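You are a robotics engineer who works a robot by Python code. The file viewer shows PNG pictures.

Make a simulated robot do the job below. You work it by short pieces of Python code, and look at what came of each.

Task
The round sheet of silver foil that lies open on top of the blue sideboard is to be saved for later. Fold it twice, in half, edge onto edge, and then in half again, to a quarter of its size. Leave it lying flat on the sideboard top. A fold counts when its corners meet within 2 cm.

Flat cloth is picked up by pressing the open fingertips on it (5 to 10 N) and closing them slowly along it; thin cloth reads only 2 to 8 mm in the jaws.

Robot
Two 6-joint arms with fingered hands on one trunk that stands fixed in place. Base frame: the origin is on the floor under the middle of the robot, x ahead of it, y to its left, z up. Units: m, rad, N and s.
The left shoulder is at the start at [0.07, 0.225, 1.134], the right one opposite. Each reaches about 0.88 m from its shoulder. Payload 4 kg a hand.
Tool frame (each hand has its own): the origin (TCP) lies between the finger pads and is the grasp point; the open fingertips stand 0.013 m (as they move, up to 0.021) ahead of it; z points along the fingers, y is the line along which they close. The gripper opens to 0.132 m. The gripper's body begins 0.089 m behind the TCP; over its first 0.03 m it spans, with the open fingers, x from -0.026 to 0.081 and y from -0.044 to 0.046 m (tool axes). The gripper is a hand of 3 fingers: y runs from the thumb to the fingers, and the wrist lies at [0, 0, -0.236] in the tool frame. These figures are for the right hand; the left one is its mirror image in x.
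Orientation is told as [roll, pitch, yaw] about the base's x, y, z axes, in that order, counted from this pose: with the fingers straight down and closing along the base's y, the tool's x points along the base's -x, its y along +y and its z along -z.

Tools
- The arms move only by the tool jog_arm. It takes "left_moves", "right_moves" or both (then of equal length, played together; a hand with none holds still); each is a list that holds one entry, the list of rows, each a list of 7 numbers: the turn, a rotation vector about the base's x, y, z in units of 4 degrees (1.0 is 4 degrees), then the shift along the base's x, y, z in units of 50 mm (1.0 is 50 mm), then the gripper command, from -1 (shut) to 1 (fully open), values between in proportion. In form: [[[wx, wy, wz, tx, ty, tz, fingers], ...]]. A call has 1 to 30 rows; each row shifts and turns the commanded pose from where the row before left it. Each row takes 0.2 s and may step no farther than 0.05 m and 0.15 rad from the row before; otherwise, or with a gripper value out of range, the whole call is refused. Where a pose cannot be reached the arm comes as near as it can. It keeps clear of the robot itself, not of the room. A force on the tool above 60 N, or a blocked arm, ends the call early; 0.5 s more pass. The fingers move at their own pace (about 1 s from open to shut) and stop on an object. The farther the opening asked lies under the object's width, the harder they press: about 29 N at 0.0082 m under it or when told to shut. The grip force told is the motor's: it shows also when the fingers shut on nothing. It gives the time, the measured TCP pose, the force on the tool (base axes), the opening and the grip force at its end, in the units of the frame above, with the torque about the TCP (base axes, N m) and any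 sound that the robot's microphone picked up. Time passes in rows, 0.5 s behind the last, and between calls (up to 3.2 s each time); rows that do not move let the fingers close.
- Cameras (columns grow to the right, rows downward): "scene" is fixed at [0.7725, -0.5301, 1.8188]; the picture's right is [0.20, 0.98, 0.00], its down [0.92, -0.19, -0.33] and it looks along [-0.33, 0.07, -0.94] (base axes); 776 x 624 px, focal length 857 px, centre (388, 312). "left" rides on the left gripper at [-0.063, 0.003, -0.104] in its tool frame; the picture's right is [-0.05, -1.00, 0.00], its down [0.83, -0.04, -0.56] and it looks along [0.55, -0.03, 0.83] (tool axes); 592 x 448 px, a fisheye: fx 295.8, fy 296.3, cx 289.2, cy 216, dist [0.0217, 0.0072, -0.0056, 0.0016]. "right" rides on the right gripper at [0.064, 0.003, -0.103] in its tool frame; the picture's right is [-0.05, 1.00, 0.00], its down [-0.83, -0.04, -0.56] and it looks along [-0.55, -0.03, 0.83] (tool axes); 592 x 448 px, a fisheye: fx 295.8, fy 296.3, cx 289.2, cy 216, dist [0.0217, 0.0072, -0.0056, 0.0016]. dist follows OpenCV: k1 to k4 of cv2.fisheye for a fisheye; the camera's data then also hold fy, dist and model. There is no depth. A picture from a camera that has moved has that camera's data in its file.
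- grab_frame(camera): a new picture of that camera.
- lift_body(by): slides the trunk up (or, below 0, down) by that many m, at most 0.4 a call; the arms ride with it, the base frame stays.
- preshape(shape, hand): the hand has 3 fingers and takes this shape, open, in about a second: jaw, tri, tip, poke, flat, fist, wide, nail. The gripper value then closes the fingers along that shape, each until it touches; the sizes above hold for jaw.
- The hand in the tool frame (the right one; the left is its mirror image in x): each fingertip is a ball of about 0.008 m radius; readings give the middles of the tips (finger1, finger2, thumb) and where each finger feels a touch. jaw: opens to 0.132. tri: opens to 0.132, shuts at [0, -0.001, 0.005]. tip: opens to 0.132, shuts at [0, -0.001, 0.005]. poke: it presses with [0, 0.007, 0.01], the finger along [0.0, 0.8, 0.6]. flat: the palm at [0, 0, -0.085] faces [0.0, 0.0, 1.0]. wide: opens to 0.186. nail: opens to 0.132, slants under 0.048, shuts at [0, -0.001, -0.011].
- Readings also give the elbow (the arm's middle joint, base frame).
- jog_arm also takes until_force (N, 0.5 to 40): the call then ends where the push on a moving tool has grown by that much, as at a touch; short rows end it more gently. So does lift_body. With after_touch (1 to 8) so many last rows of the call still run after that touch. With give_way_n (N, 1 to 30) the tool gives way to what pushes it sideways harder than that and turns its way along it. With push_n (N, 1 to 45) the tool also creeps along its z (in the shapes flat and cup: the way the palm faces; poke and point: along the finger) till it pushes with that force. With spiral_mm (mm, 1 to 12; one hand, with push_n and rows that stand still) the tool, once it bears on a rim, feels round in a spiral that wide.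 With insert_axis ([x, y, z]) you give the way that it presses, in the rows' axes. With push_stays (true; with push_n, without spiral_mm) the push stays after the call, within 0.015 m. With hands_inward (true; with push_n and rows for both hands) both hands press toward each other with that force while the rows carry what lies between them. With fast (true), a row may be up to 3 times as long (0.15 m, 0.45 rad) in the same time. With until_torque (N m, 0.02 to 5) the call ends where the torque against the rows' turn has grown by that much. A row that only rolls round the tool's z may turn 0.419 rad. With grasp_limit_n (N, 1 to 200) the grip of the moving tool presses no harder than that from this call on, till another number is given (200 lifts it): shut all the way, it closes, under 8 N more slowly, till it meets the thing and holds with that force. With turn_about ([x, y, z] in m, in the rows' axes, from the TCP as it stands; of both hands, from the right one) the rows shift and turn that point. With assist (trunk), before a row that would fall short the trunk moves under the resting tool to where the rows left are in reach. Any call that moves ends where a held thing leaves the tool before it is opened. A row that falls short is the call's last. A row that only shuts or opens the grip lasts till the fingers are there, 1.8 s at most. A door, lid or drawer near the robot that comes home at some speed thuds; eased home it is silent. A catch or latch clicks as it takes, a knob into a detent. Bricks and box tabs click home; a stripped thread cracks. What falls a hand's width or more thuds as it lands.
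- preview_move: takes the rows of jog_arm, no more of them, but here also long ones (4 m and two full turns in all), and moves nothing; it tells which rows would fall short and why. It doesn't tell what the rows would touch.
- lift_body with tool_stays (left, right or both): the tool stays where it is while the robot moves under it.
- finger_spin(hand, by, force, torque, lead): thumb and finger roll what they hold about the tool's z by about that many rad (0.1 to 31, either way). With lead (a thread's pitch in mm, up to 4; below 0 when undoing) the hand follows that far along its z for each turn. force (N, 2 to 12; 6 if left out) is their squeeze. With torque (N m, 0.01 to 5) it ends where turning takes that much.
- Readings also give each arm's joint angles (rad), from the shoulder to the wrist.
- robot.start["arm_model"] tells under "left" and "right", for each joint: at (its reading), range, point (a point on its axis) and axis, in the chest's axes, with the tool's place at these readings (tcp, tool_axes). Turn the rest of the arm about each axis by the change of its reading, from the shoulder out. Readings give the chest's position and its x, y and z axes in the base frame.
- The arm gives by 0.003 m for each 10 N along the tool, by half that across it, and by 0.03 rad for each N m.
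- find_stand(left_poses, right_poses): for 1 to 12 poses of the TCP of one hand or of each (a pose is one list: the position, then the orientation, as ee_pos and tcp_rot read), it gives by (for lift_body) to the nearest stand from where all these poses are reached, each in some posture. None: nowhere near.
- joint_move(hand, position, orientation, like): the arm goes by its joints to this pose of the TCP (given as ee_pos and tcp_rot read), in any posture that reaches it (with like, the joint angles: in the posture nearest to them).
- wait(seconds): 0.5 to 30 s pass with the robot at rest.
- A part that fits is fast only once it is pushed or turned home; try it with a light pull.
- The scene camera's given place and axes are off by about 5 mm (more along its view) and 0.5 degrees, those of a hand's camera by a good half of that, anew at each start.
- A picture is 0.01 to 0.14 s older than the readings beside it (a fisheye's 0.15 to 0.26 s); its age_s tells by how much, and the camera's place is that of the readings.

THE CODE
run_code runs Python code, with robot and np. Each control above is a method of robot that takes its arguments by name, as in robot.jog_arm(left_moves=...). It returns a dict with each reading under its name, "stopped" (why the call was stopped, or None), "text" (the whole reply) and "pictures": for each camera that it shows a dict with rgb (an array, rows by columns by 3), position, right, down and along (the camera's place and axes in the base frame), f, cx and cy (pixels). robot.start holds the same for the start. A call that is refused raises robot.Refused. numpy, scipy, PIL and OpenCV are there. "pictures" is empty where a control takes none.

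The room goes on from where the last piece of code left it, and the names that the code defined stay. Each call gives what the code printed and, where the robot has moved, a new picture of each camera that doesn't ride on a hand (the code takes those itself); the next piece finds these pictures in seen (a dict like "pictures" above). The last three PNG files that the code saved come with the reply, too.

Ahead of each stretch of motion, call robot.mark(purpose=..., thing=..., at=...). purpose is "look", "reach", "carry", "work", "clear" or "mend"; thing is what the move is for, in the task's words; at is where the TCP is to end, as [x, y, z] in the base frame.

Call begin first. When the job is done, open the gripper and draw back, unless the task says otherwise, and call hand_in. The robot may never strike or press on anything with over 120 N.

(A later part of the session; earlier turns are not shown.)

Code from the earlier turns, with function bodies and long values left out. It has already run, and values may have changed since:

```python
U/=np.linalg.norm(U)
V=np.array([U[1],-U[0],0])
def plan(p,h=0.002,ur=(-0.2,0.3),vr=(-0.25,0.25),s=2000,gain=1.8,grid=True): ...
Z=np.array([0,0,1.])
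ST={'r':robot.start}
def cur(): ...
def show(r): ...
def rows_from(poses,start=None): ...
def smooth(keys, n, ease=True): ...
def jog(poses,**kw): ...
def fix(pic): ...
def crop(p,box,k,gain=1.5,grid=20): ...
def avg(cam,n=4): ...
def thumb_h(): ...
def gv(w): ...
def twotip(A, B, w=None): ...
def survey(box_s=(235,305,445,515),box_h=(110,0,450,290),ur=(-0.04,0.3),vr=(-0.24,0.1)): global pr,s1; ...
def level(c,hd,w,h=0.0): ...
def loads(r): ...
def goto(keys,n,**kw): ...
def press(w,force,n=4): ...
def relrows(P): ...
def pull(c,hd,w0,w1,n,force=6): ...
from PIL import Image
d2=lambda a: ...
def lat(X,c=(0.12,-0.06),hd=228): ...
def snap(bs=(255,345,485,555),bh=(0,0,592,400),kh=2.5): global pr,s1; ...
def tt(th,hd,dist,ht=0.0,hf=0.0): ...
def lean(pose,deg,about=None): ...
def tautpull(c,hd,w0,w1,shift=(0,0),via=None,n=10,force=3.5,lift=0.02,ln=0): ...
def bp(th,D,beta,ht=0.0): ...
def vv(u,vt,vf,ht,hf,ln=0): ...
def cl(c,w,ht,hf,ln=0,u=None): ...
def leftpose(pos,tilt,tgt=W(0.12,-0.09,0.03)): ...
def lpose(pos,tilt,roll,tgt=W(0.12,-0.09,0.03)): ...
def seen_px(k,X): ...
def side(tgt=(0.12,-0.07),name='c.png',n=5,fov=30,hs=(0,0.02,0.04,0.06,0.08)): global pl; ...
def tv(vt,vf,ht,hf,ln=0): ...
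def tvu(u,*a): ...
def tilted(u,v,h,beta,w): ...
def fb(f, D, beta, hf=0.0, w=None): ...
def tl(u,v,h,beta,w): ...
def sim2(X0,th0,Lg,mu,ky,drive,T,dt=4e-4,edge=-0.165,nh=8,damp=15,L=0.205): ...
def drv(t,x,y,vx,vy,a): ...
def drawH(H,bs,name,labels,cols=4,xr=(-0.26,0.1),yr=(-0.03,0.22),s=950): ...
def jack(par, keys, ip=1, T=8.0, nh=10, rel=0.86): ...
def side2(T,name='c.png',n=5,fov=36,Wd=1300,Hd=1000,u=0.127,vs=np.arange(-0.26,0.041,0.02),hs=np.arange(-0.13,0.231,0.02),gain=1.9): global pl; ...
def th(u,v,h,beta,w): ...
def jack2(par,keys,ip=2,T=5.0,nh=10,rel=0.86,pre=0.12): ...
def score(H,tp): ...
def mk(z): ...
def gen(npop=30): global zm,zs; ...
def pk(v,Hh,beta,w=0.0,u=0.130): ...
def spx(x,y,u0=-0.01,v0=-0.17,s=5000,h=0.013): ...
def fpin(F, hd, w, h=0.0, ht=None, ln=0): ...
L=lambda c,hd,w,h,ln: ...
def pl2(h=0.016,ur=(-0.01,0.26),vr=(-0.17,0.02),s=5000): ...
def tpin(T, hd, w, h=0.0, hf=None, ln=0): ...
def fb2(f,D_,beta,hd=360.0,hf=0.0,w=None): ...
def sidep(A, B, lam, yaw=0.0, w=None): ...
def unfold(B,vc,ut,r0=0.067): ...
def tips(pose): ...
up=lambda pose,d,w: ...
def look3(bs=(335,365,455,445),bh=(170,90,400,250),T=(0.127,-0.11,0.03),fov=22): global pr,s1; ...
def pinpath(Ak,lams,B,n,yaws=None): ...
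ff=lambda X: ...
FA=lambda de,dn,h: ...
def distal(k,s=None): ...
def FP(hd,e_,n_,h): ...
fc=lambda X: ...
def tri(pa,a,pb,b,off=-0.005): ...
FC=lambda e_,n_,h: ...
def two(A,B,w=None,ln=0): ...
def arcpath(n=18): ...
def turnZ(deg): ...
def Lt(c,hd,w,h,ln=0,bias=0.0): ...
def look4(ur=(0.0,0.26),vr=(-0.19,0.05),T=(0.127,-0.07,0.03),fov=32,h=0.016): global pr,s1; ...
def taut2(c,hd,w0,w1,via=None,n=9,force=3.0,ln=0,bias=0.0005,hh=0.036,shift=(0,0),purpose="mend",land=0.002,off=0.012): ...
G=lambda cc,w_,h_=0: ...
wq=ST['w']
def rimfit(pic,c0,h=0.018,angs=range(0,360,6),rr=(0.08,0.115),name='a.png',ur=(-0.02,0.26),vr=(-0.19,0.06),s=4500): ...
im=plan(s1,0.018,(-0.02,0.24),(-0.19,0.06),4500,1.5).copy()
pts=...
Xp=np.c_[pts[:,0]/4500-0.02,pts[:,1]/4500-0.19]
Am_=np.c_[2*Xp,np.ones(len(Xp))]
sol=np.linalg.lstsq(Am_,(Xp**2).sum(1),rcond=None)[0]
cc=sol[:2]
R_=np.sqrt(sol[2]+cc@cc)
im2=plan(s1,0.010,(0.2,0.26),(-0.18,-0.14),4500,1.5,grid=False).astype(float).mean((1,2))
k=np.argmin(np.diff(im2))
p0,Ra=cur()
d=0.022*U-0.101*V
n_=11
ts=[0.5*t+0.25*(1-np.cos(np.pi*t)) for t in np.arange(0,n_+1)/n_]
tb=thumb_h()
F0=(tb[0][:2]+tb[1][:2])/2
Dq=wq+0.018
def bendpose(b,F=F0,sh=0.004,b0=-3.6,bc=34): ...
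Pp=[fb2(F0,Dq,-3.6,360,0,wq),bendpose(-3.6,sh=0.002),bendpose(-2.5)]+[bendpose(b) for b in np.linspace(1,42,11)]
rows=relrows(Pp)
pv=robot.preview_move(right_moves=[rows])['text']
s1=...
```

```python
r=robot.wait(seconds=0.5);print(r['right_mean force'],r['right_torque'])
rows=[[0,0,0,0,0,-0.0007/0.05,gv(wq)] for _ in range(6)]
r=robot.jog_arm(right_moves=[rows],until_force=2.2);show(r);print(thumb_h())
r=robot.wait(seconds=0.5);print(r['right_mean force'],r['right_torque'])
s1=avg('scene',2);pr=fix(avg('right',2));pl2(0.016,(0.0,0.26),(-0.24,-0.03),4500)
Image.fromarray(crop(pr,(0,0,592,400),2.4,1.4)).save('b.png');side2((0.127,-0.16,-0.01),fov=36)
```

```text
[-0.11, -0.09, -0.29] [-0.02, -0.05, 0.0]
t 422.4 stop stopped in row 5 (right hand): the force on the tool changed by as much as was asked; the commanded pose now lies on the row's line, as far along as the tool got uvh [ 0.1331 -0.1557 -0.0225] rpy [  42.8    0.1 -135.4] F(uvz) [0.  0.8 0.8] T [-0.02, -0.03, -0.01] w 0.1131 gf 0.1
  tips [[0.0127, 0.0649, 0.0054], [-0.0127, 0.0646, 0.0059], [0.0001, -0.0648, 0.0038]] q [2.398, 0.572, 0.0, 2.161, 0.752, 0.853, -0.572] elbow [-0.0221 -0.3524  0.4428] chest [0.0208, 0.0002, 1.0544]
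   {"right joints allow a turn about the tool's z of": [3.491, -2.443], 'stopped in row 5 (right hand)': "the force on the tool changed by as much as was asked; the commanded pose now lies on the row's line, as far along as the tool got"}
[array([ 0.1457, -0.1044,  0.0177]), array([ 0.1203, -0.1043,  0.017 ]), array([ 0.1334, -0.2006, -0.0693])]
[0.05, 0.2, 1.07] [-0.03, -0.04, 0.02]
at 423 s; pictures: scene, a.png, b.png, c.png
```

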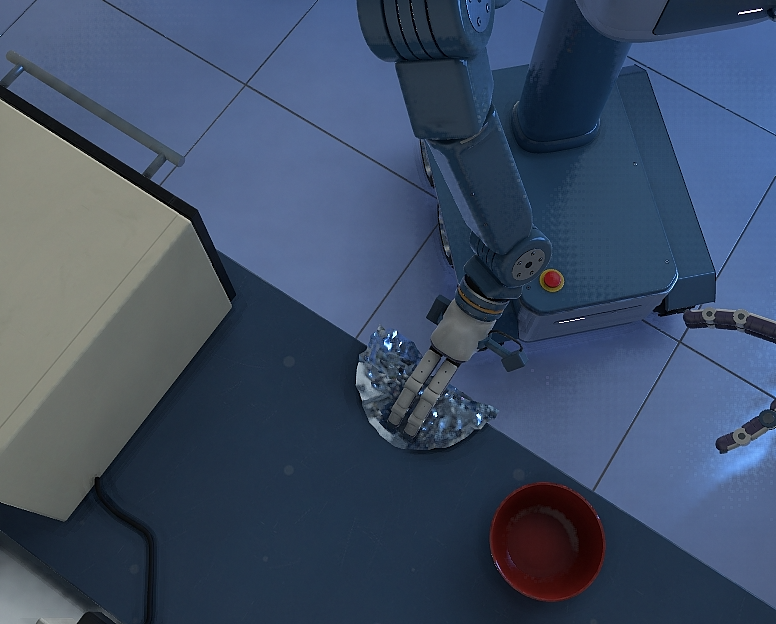

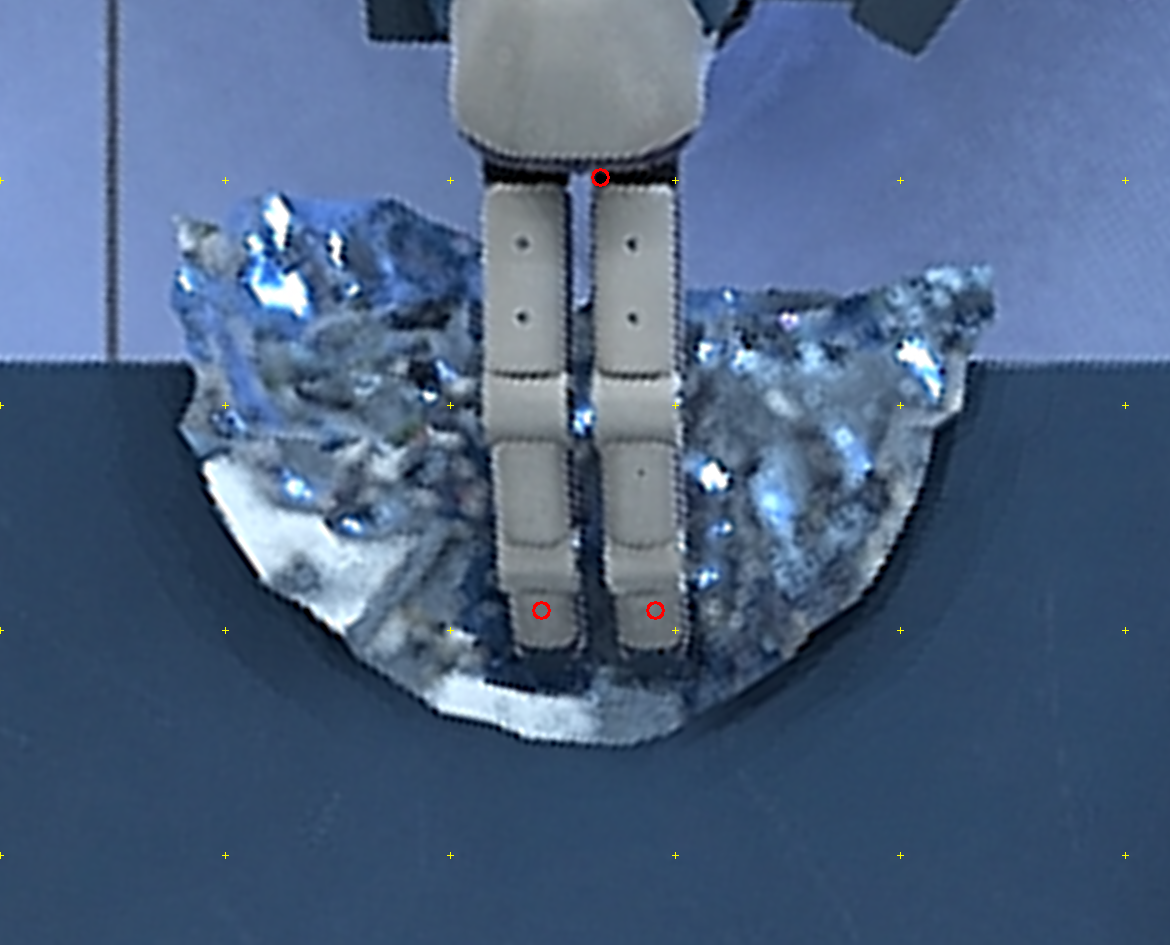

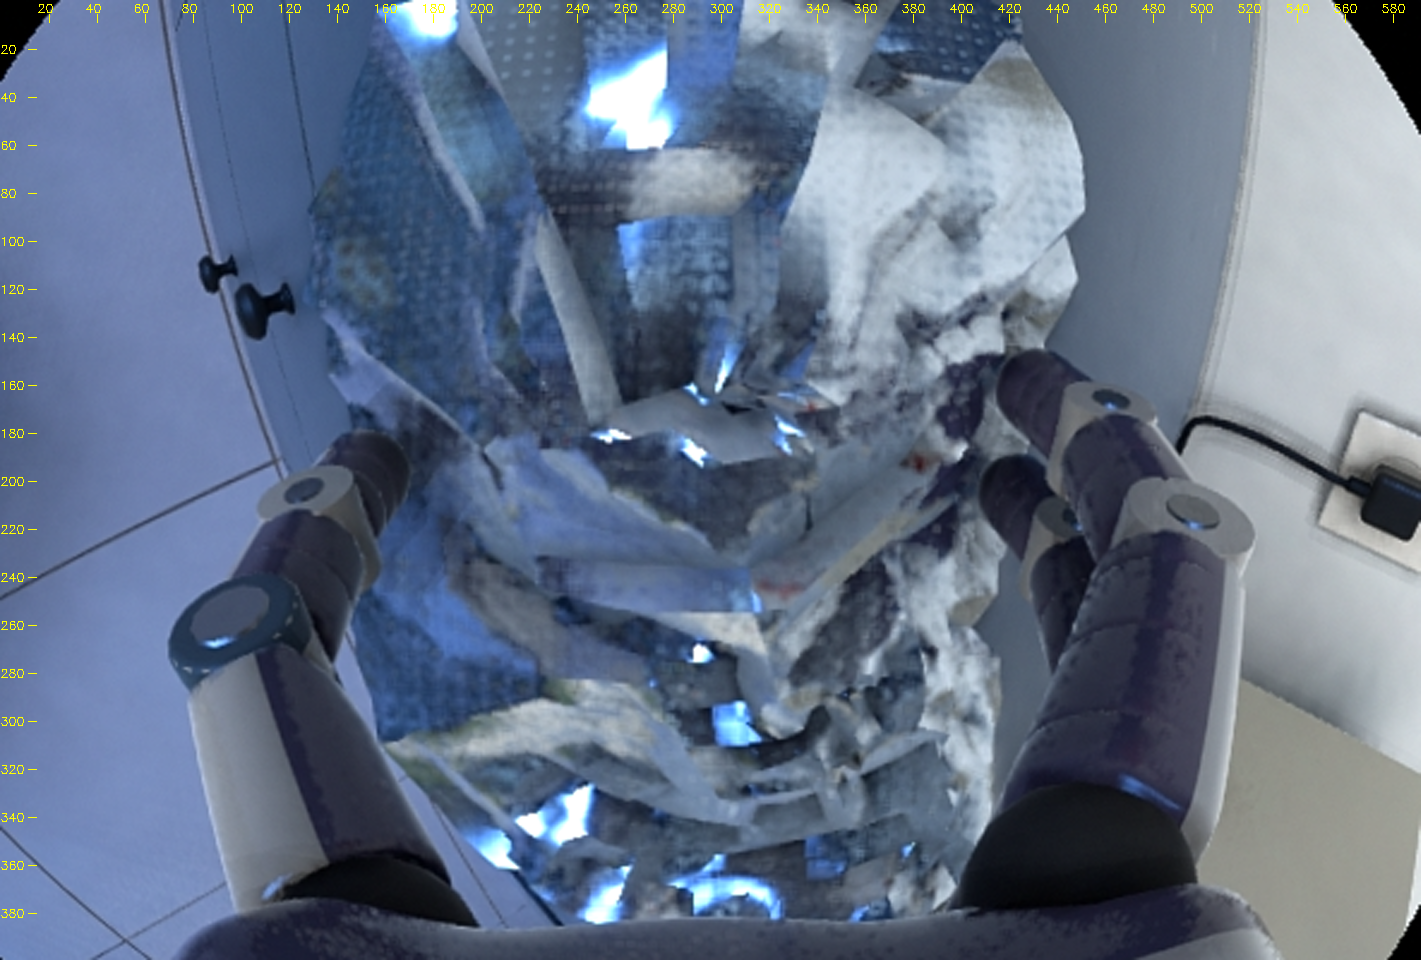

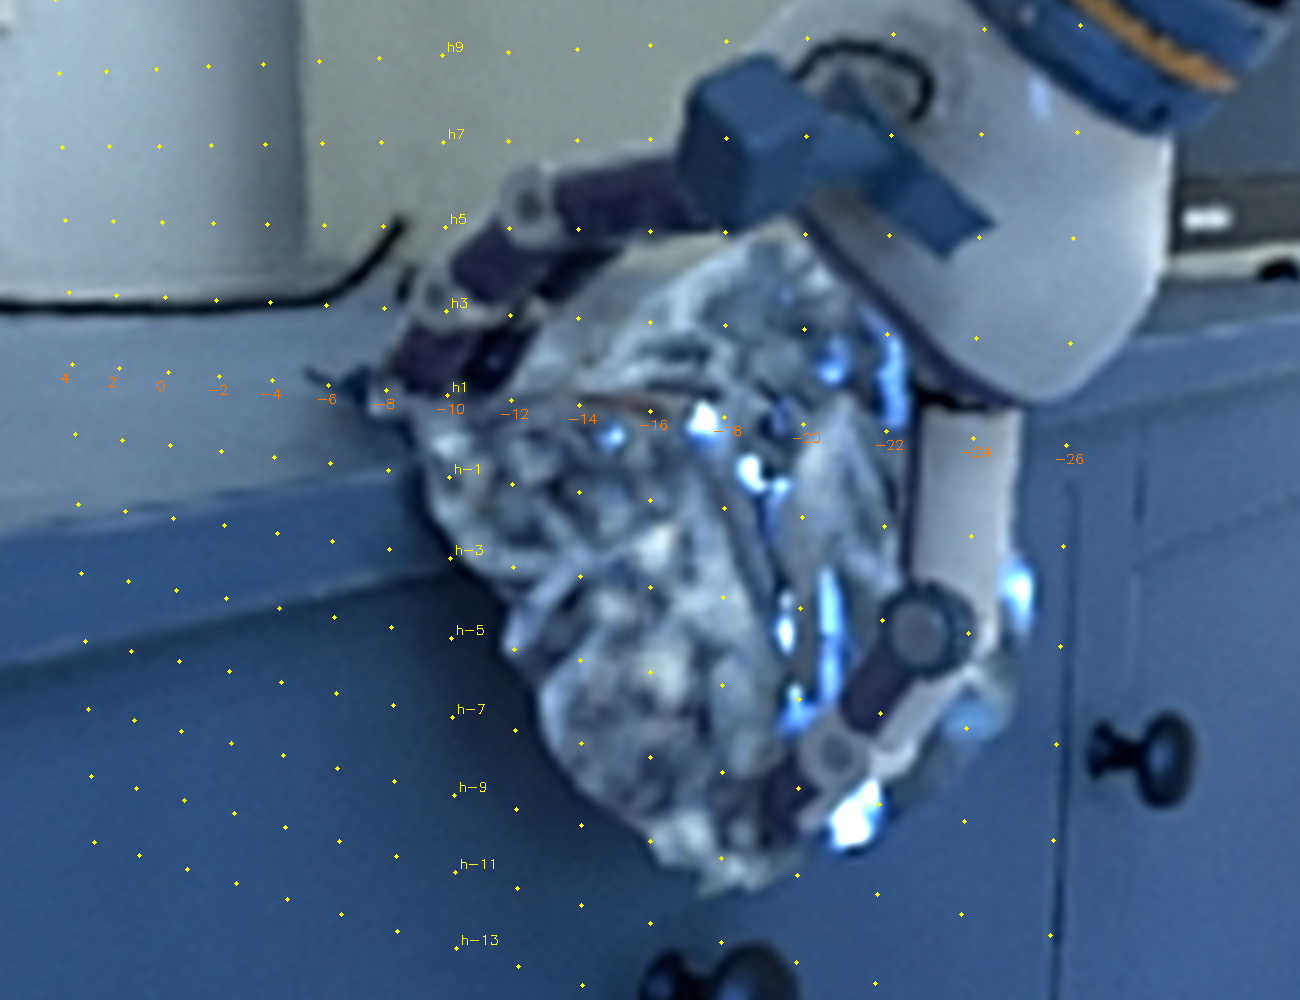

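```python
p0,Ra=cur()
Pp=[(p0,Ra,wq)]*4+[(p0+0.011*t*V,Ra,wq) for t in (0.15,0.35,0.55,0.75,0.9,1.0)]
robot.mark(purpose="work",thing="silver foil",at=[float(x) for x in Pp[-1][0]])
r=robot.jog_arm(right_moves=[relrows(Pp)],push_n=2.8,insert_axis=[0,0,-1]);show(r);print(thumb_h())
def look5(T=(0.127,-0.16,-0.01),fov=36,vr=(-0.24,-0.03),ur=(0.0,0.26)):
    global s1,pr
    s1=avg('scene',2);pr=fix(avg('right',2));pl2(0.016,ur,vr,4500)
    Image.fromarray(crop(pr,(0,0,592,400),2.4,1.4)).save('b.png');side2(T,fov=fov)
look5()
```

```text
t 425.3 stop None uvh [ 0.1311 -0.1449 -0.0226] rpy [  42.8    0.2 -135.4] F(uvz) [ 0.6 -0.6  3.3] T [-0.14, -0.11, 0.01] w 0.1128 gf 0.0
  tips [[0.0127, 0.0649, 0.0054], [-0.0115, 0.0643, 0.0039], [0.0001, -0.0648, 0.0038]] q [2.393, 0.597, 0.0, 2.128, 0.752, 0.841, -0.607] elbow [-0.0263 -0.352   0.4388] chest [0.0206, 0.0004, 1.0544]
   {"right joints allow a turn about the tool's z of": [3.491, -2.269]}
[array([ 0.1436, -0.0936,  0.0176]), array([ 0.1194, -0.0951,  0.0182]), array([ 0.1313, -0.1899, -0.0694])]
at 425 s; pictures: scene, a.png, b.png, c.png
```

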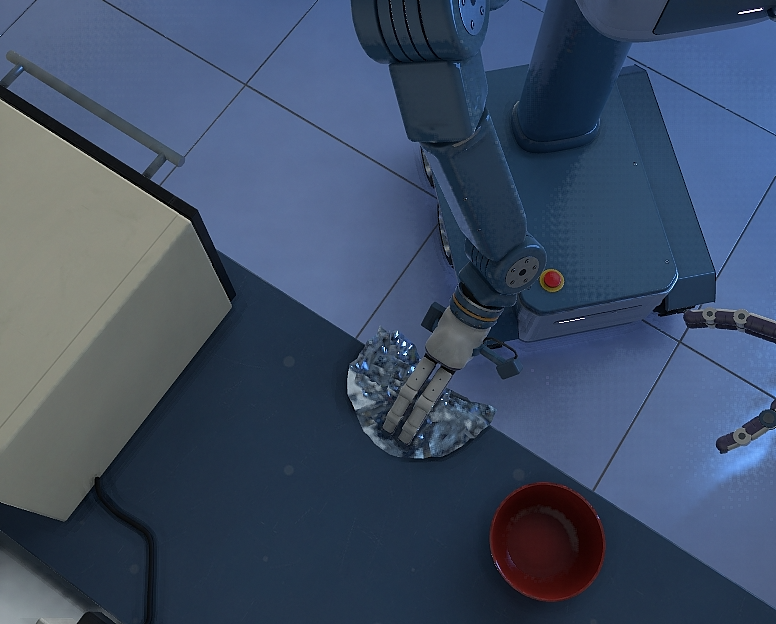

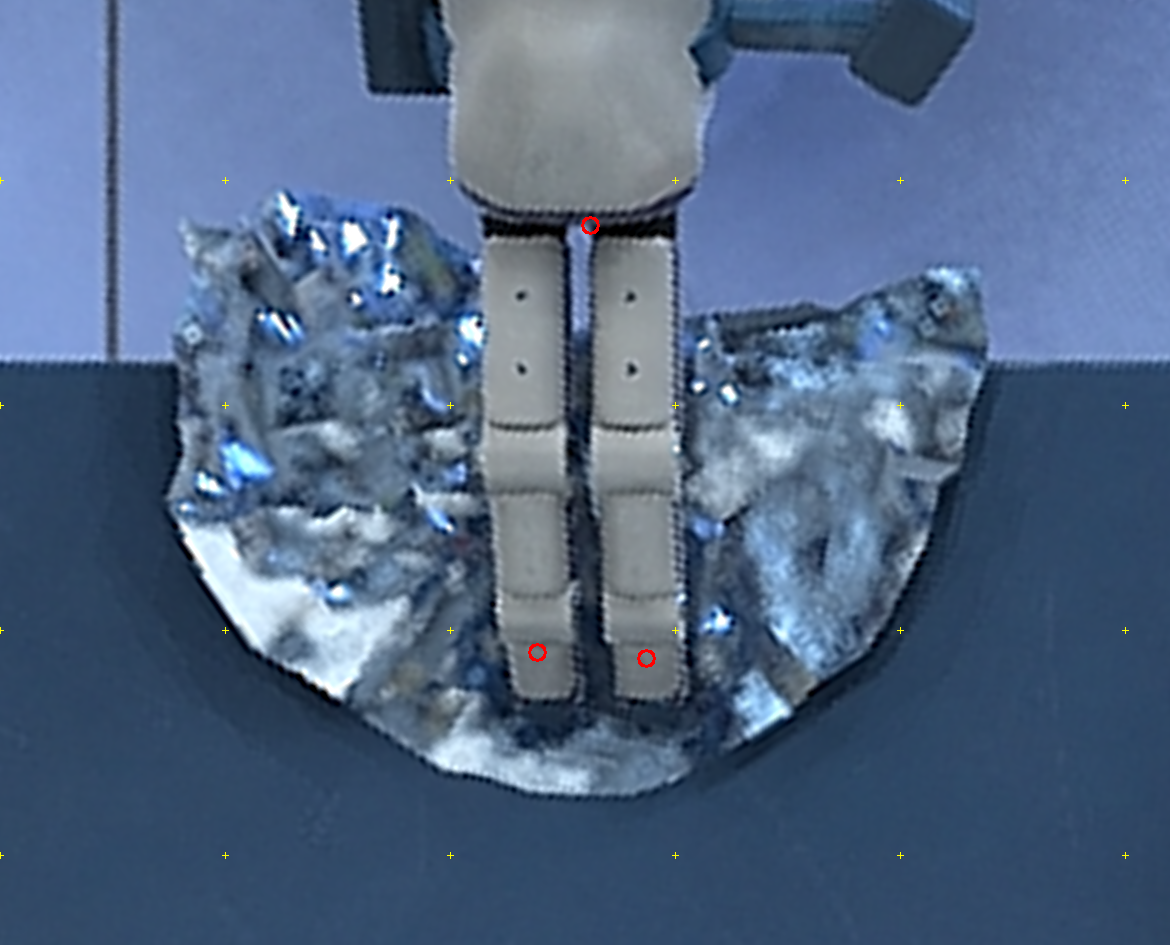

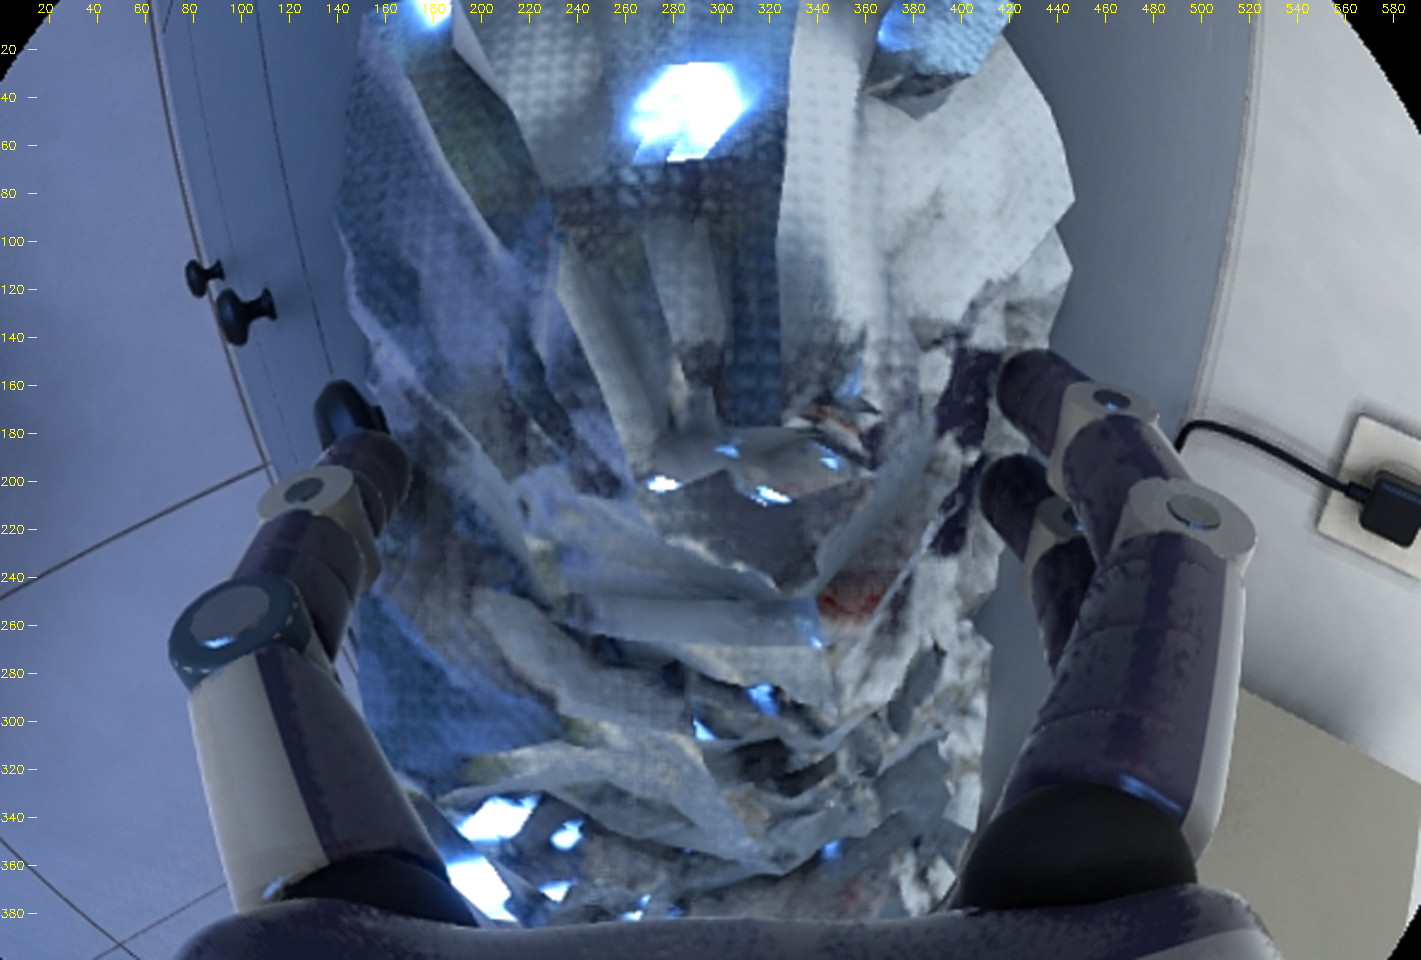

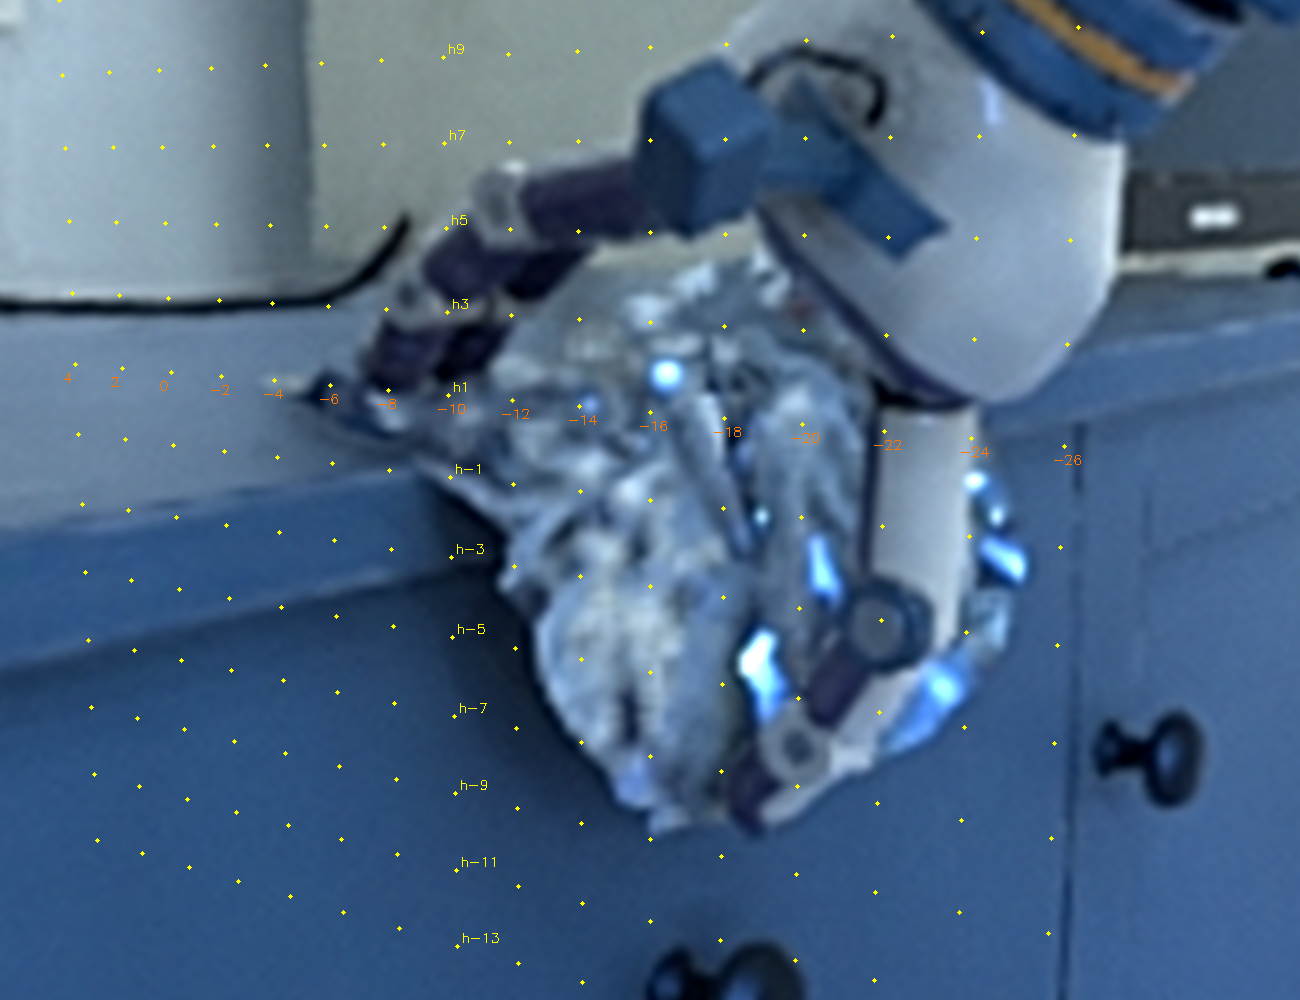

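```python
tb=thumb_h();F1=(tb[0][:2]+tb[1][:2])/2;print(F1)
bs=np.linspace(42,6,8)
Pp=[fb2((F1[0],F1[1]+0.002*i/7),Dq,b,360,0.0012*min(1,i/4),wq) for i,b in enumerate(bs)]
robot.mark(purpose="work",thing="silver foil",at=[float(x) for x in Pp[-1][0]])
r=robot.jog_arm(right_moves=[relrows(Pp)]);show(r);print(thumb_h(),np.round(loads(r),2));look5()
```

```text
[ 0.1315  -0.09435]
t 427.2 stop None uvh [ 0.1314 -0.1562  0.0165] rpy [   6.5    0.  -135.5] F(uvz) [-0.6 -0.1  1.2] T [-0.03, -0.12, -0.03] w 0.1127 gf 0.2
  tips [[0.0124, 0.0647, 0.0057], [-0.012, 0.0637, 0.0052], [0.0001, -0.0648, 0.0038]] q [2.553, 0.691, 0.0, 1.749, 2.224, 0.77, -2.103] elbow [-0.0778 -0.3638  0.4551] chest [0.0209, 0.0005, 1.0544]
   {"right joints allow a turn about the tool's z of": [5.061, -0.698]}
[array([ 0.1437, -0.0913,  0.0181]), array([ 0.1193, -0.0924,  0.0185]), array([ 0.1317, -0.2202,  0.0054])] [ 1.2   1.41 -0.21 -0.11]
at 427 s; pictures: scene, a.png, b.png, c.png
```

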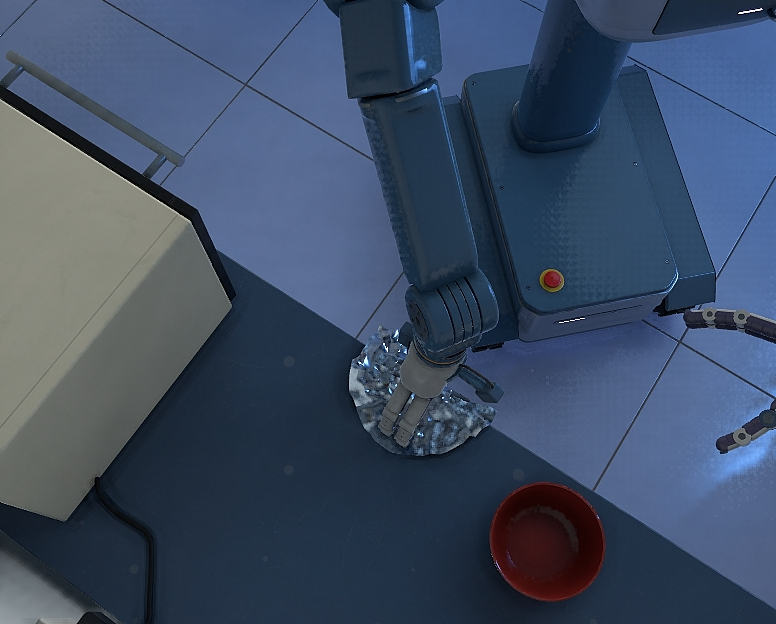

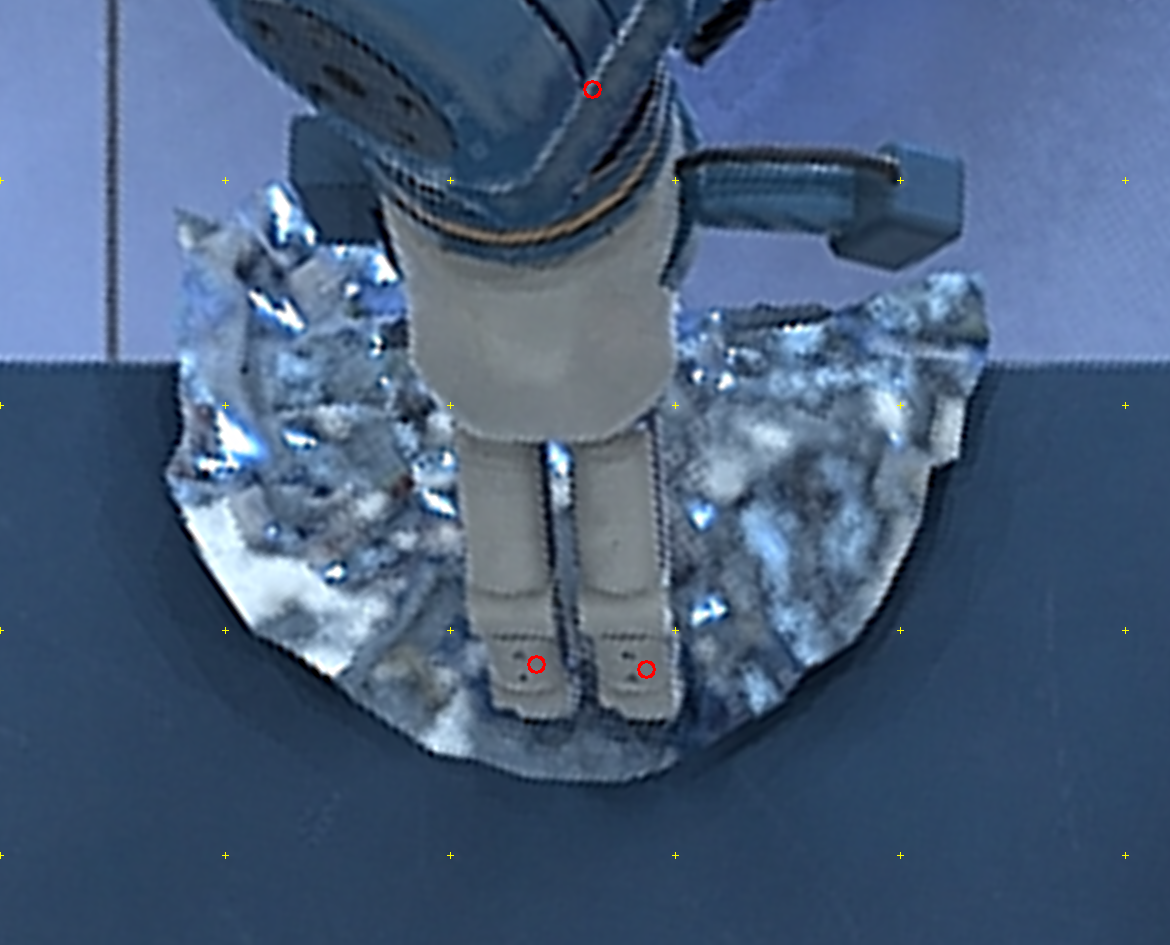

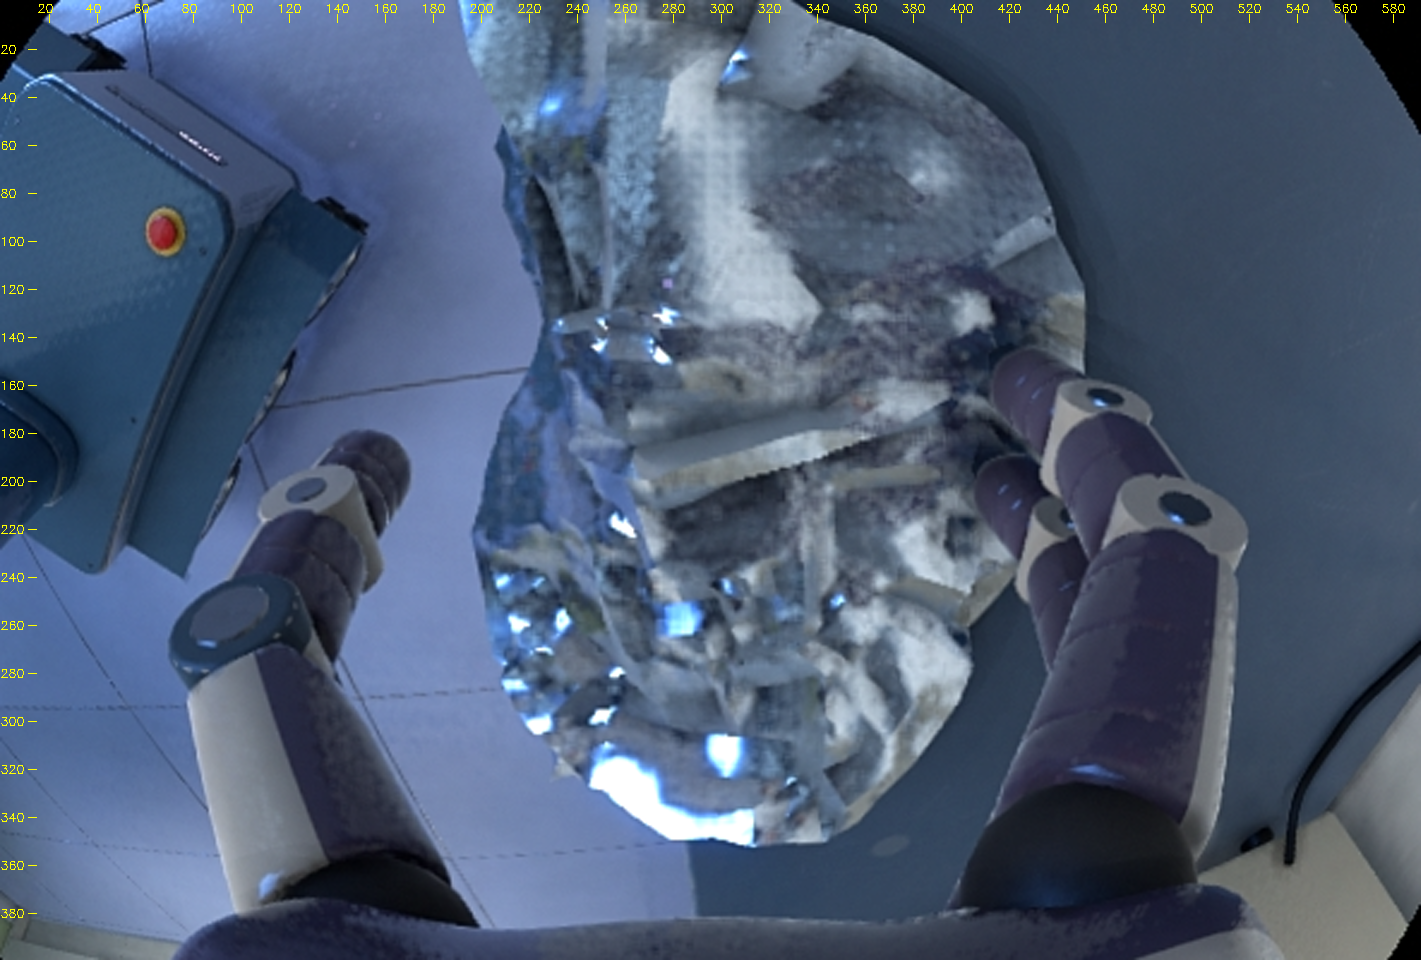

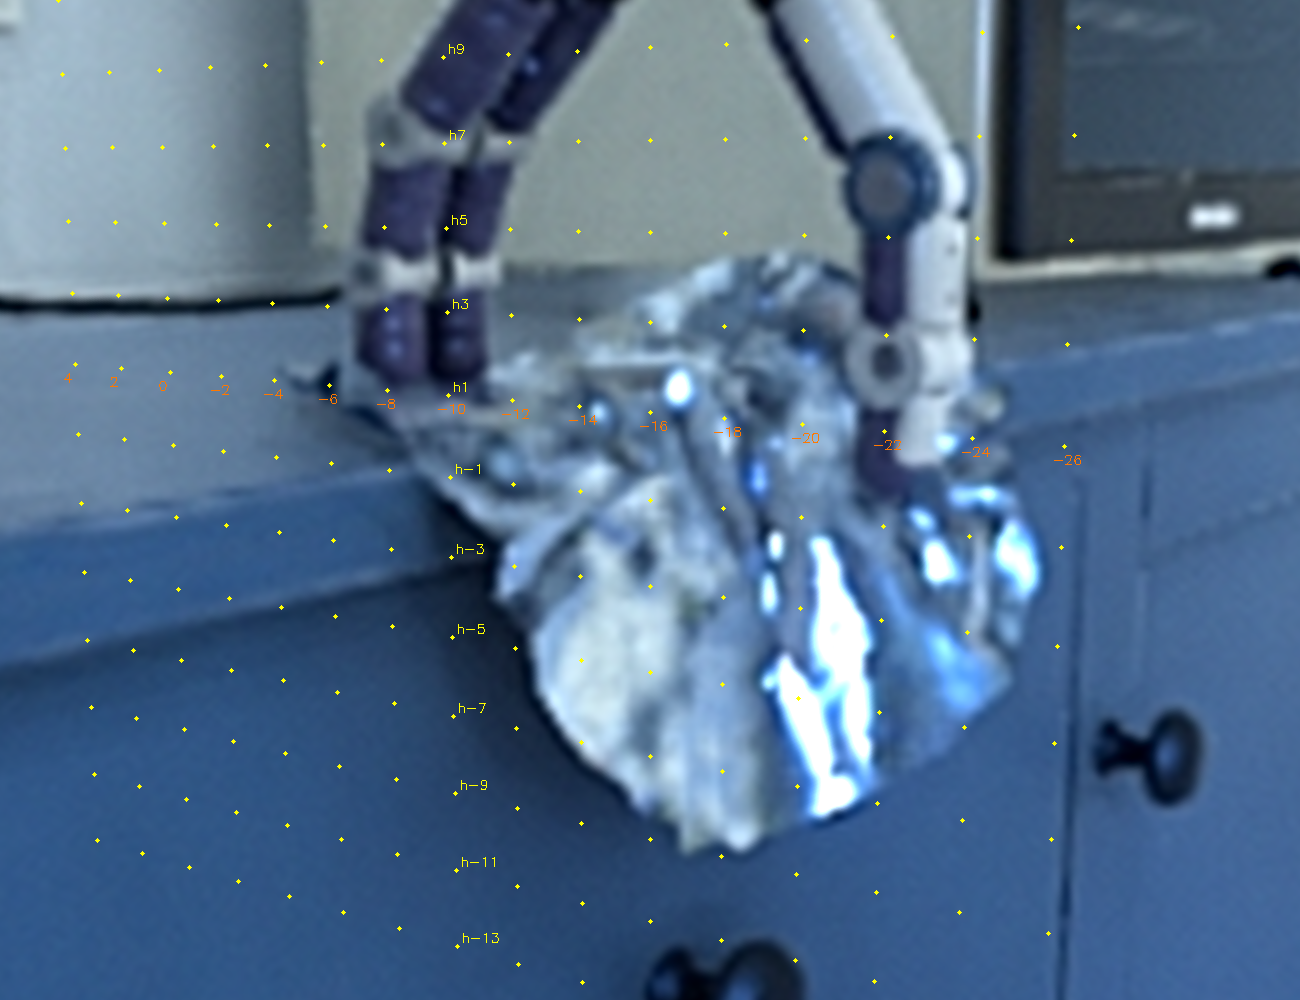

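```python
p0,Ra=cur();F2=(0.074,-0.116);w2=0.064;D2=w2+0.018
K=[(p0,Ra,wq),(p0+0.018*Z,Ra,wq),fb2((0.112,-0.10),0.11,0,360,0.040,0.092),fb2(F2,D2,-4,360,0.038,w2-0.006)]
P=smooth(K[:2],2,ease=False)+smooth(K[1:],8,ease=False)+[fb2(F2,D2,-4,360,h_,w_) for h_,w_ in ((0.028,w2-0.006),(0.018,w2-0.003),(0.010,w2),(0.004,w2),(0.0005,w2))]
pv=robot.preview_move(right_moves=[rows_from(P)])['text'];print(pv)
if pv.startswith('every'):
    robot.mark(purpose="work",thing="silver foil",at=[float(x) for x in P[-1][0]])
    r=jog(P);ST['w']=w2;print(thumb_h(),np.round(loads(r),2));look5()
```

```text
every row is in reach
right fingertips at the last pose, as now bent (base frame): [[0.537, -0.511, 0.808], [0.519, -0.527, 0.807], [0.437, -0.427, 0.815]]
t 430.7 stop None uvh [ 0.0718 -0.1543  0.0266] rpy [  -3.    -0.2 -135.6] F(uvz) [-0.5 -0.5  0.6] T [0.01, -0.02, -0.01] w 0.0632 gf 0.0
  tips [[0.0117, 0.0393, 0.0056], [-0.0123, 0.0401, 0.0052], [-0.0003, -0.0412, 0.0042]] q [2.642, 0.911, 0.0, 1.653, 2.234, 1.04, -2.293] elbow [-0.1401 -0.3555  0.4249] chest [0.0209, 0.0001, 1.0544]
   {"right joints allow a turn about the tool's z of": [5.236, -0.524]}
[array([ 0.0834, -0.1154,  0.0189]), array([ 0.0594, -0.1146,  0.0193]), array([ 0.0716, -0.1957,  0.0246])] [ 0.6   0.38  0.22 -0.01]
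at 431 s; pictures: scene, a.png, b.png, c.png
```

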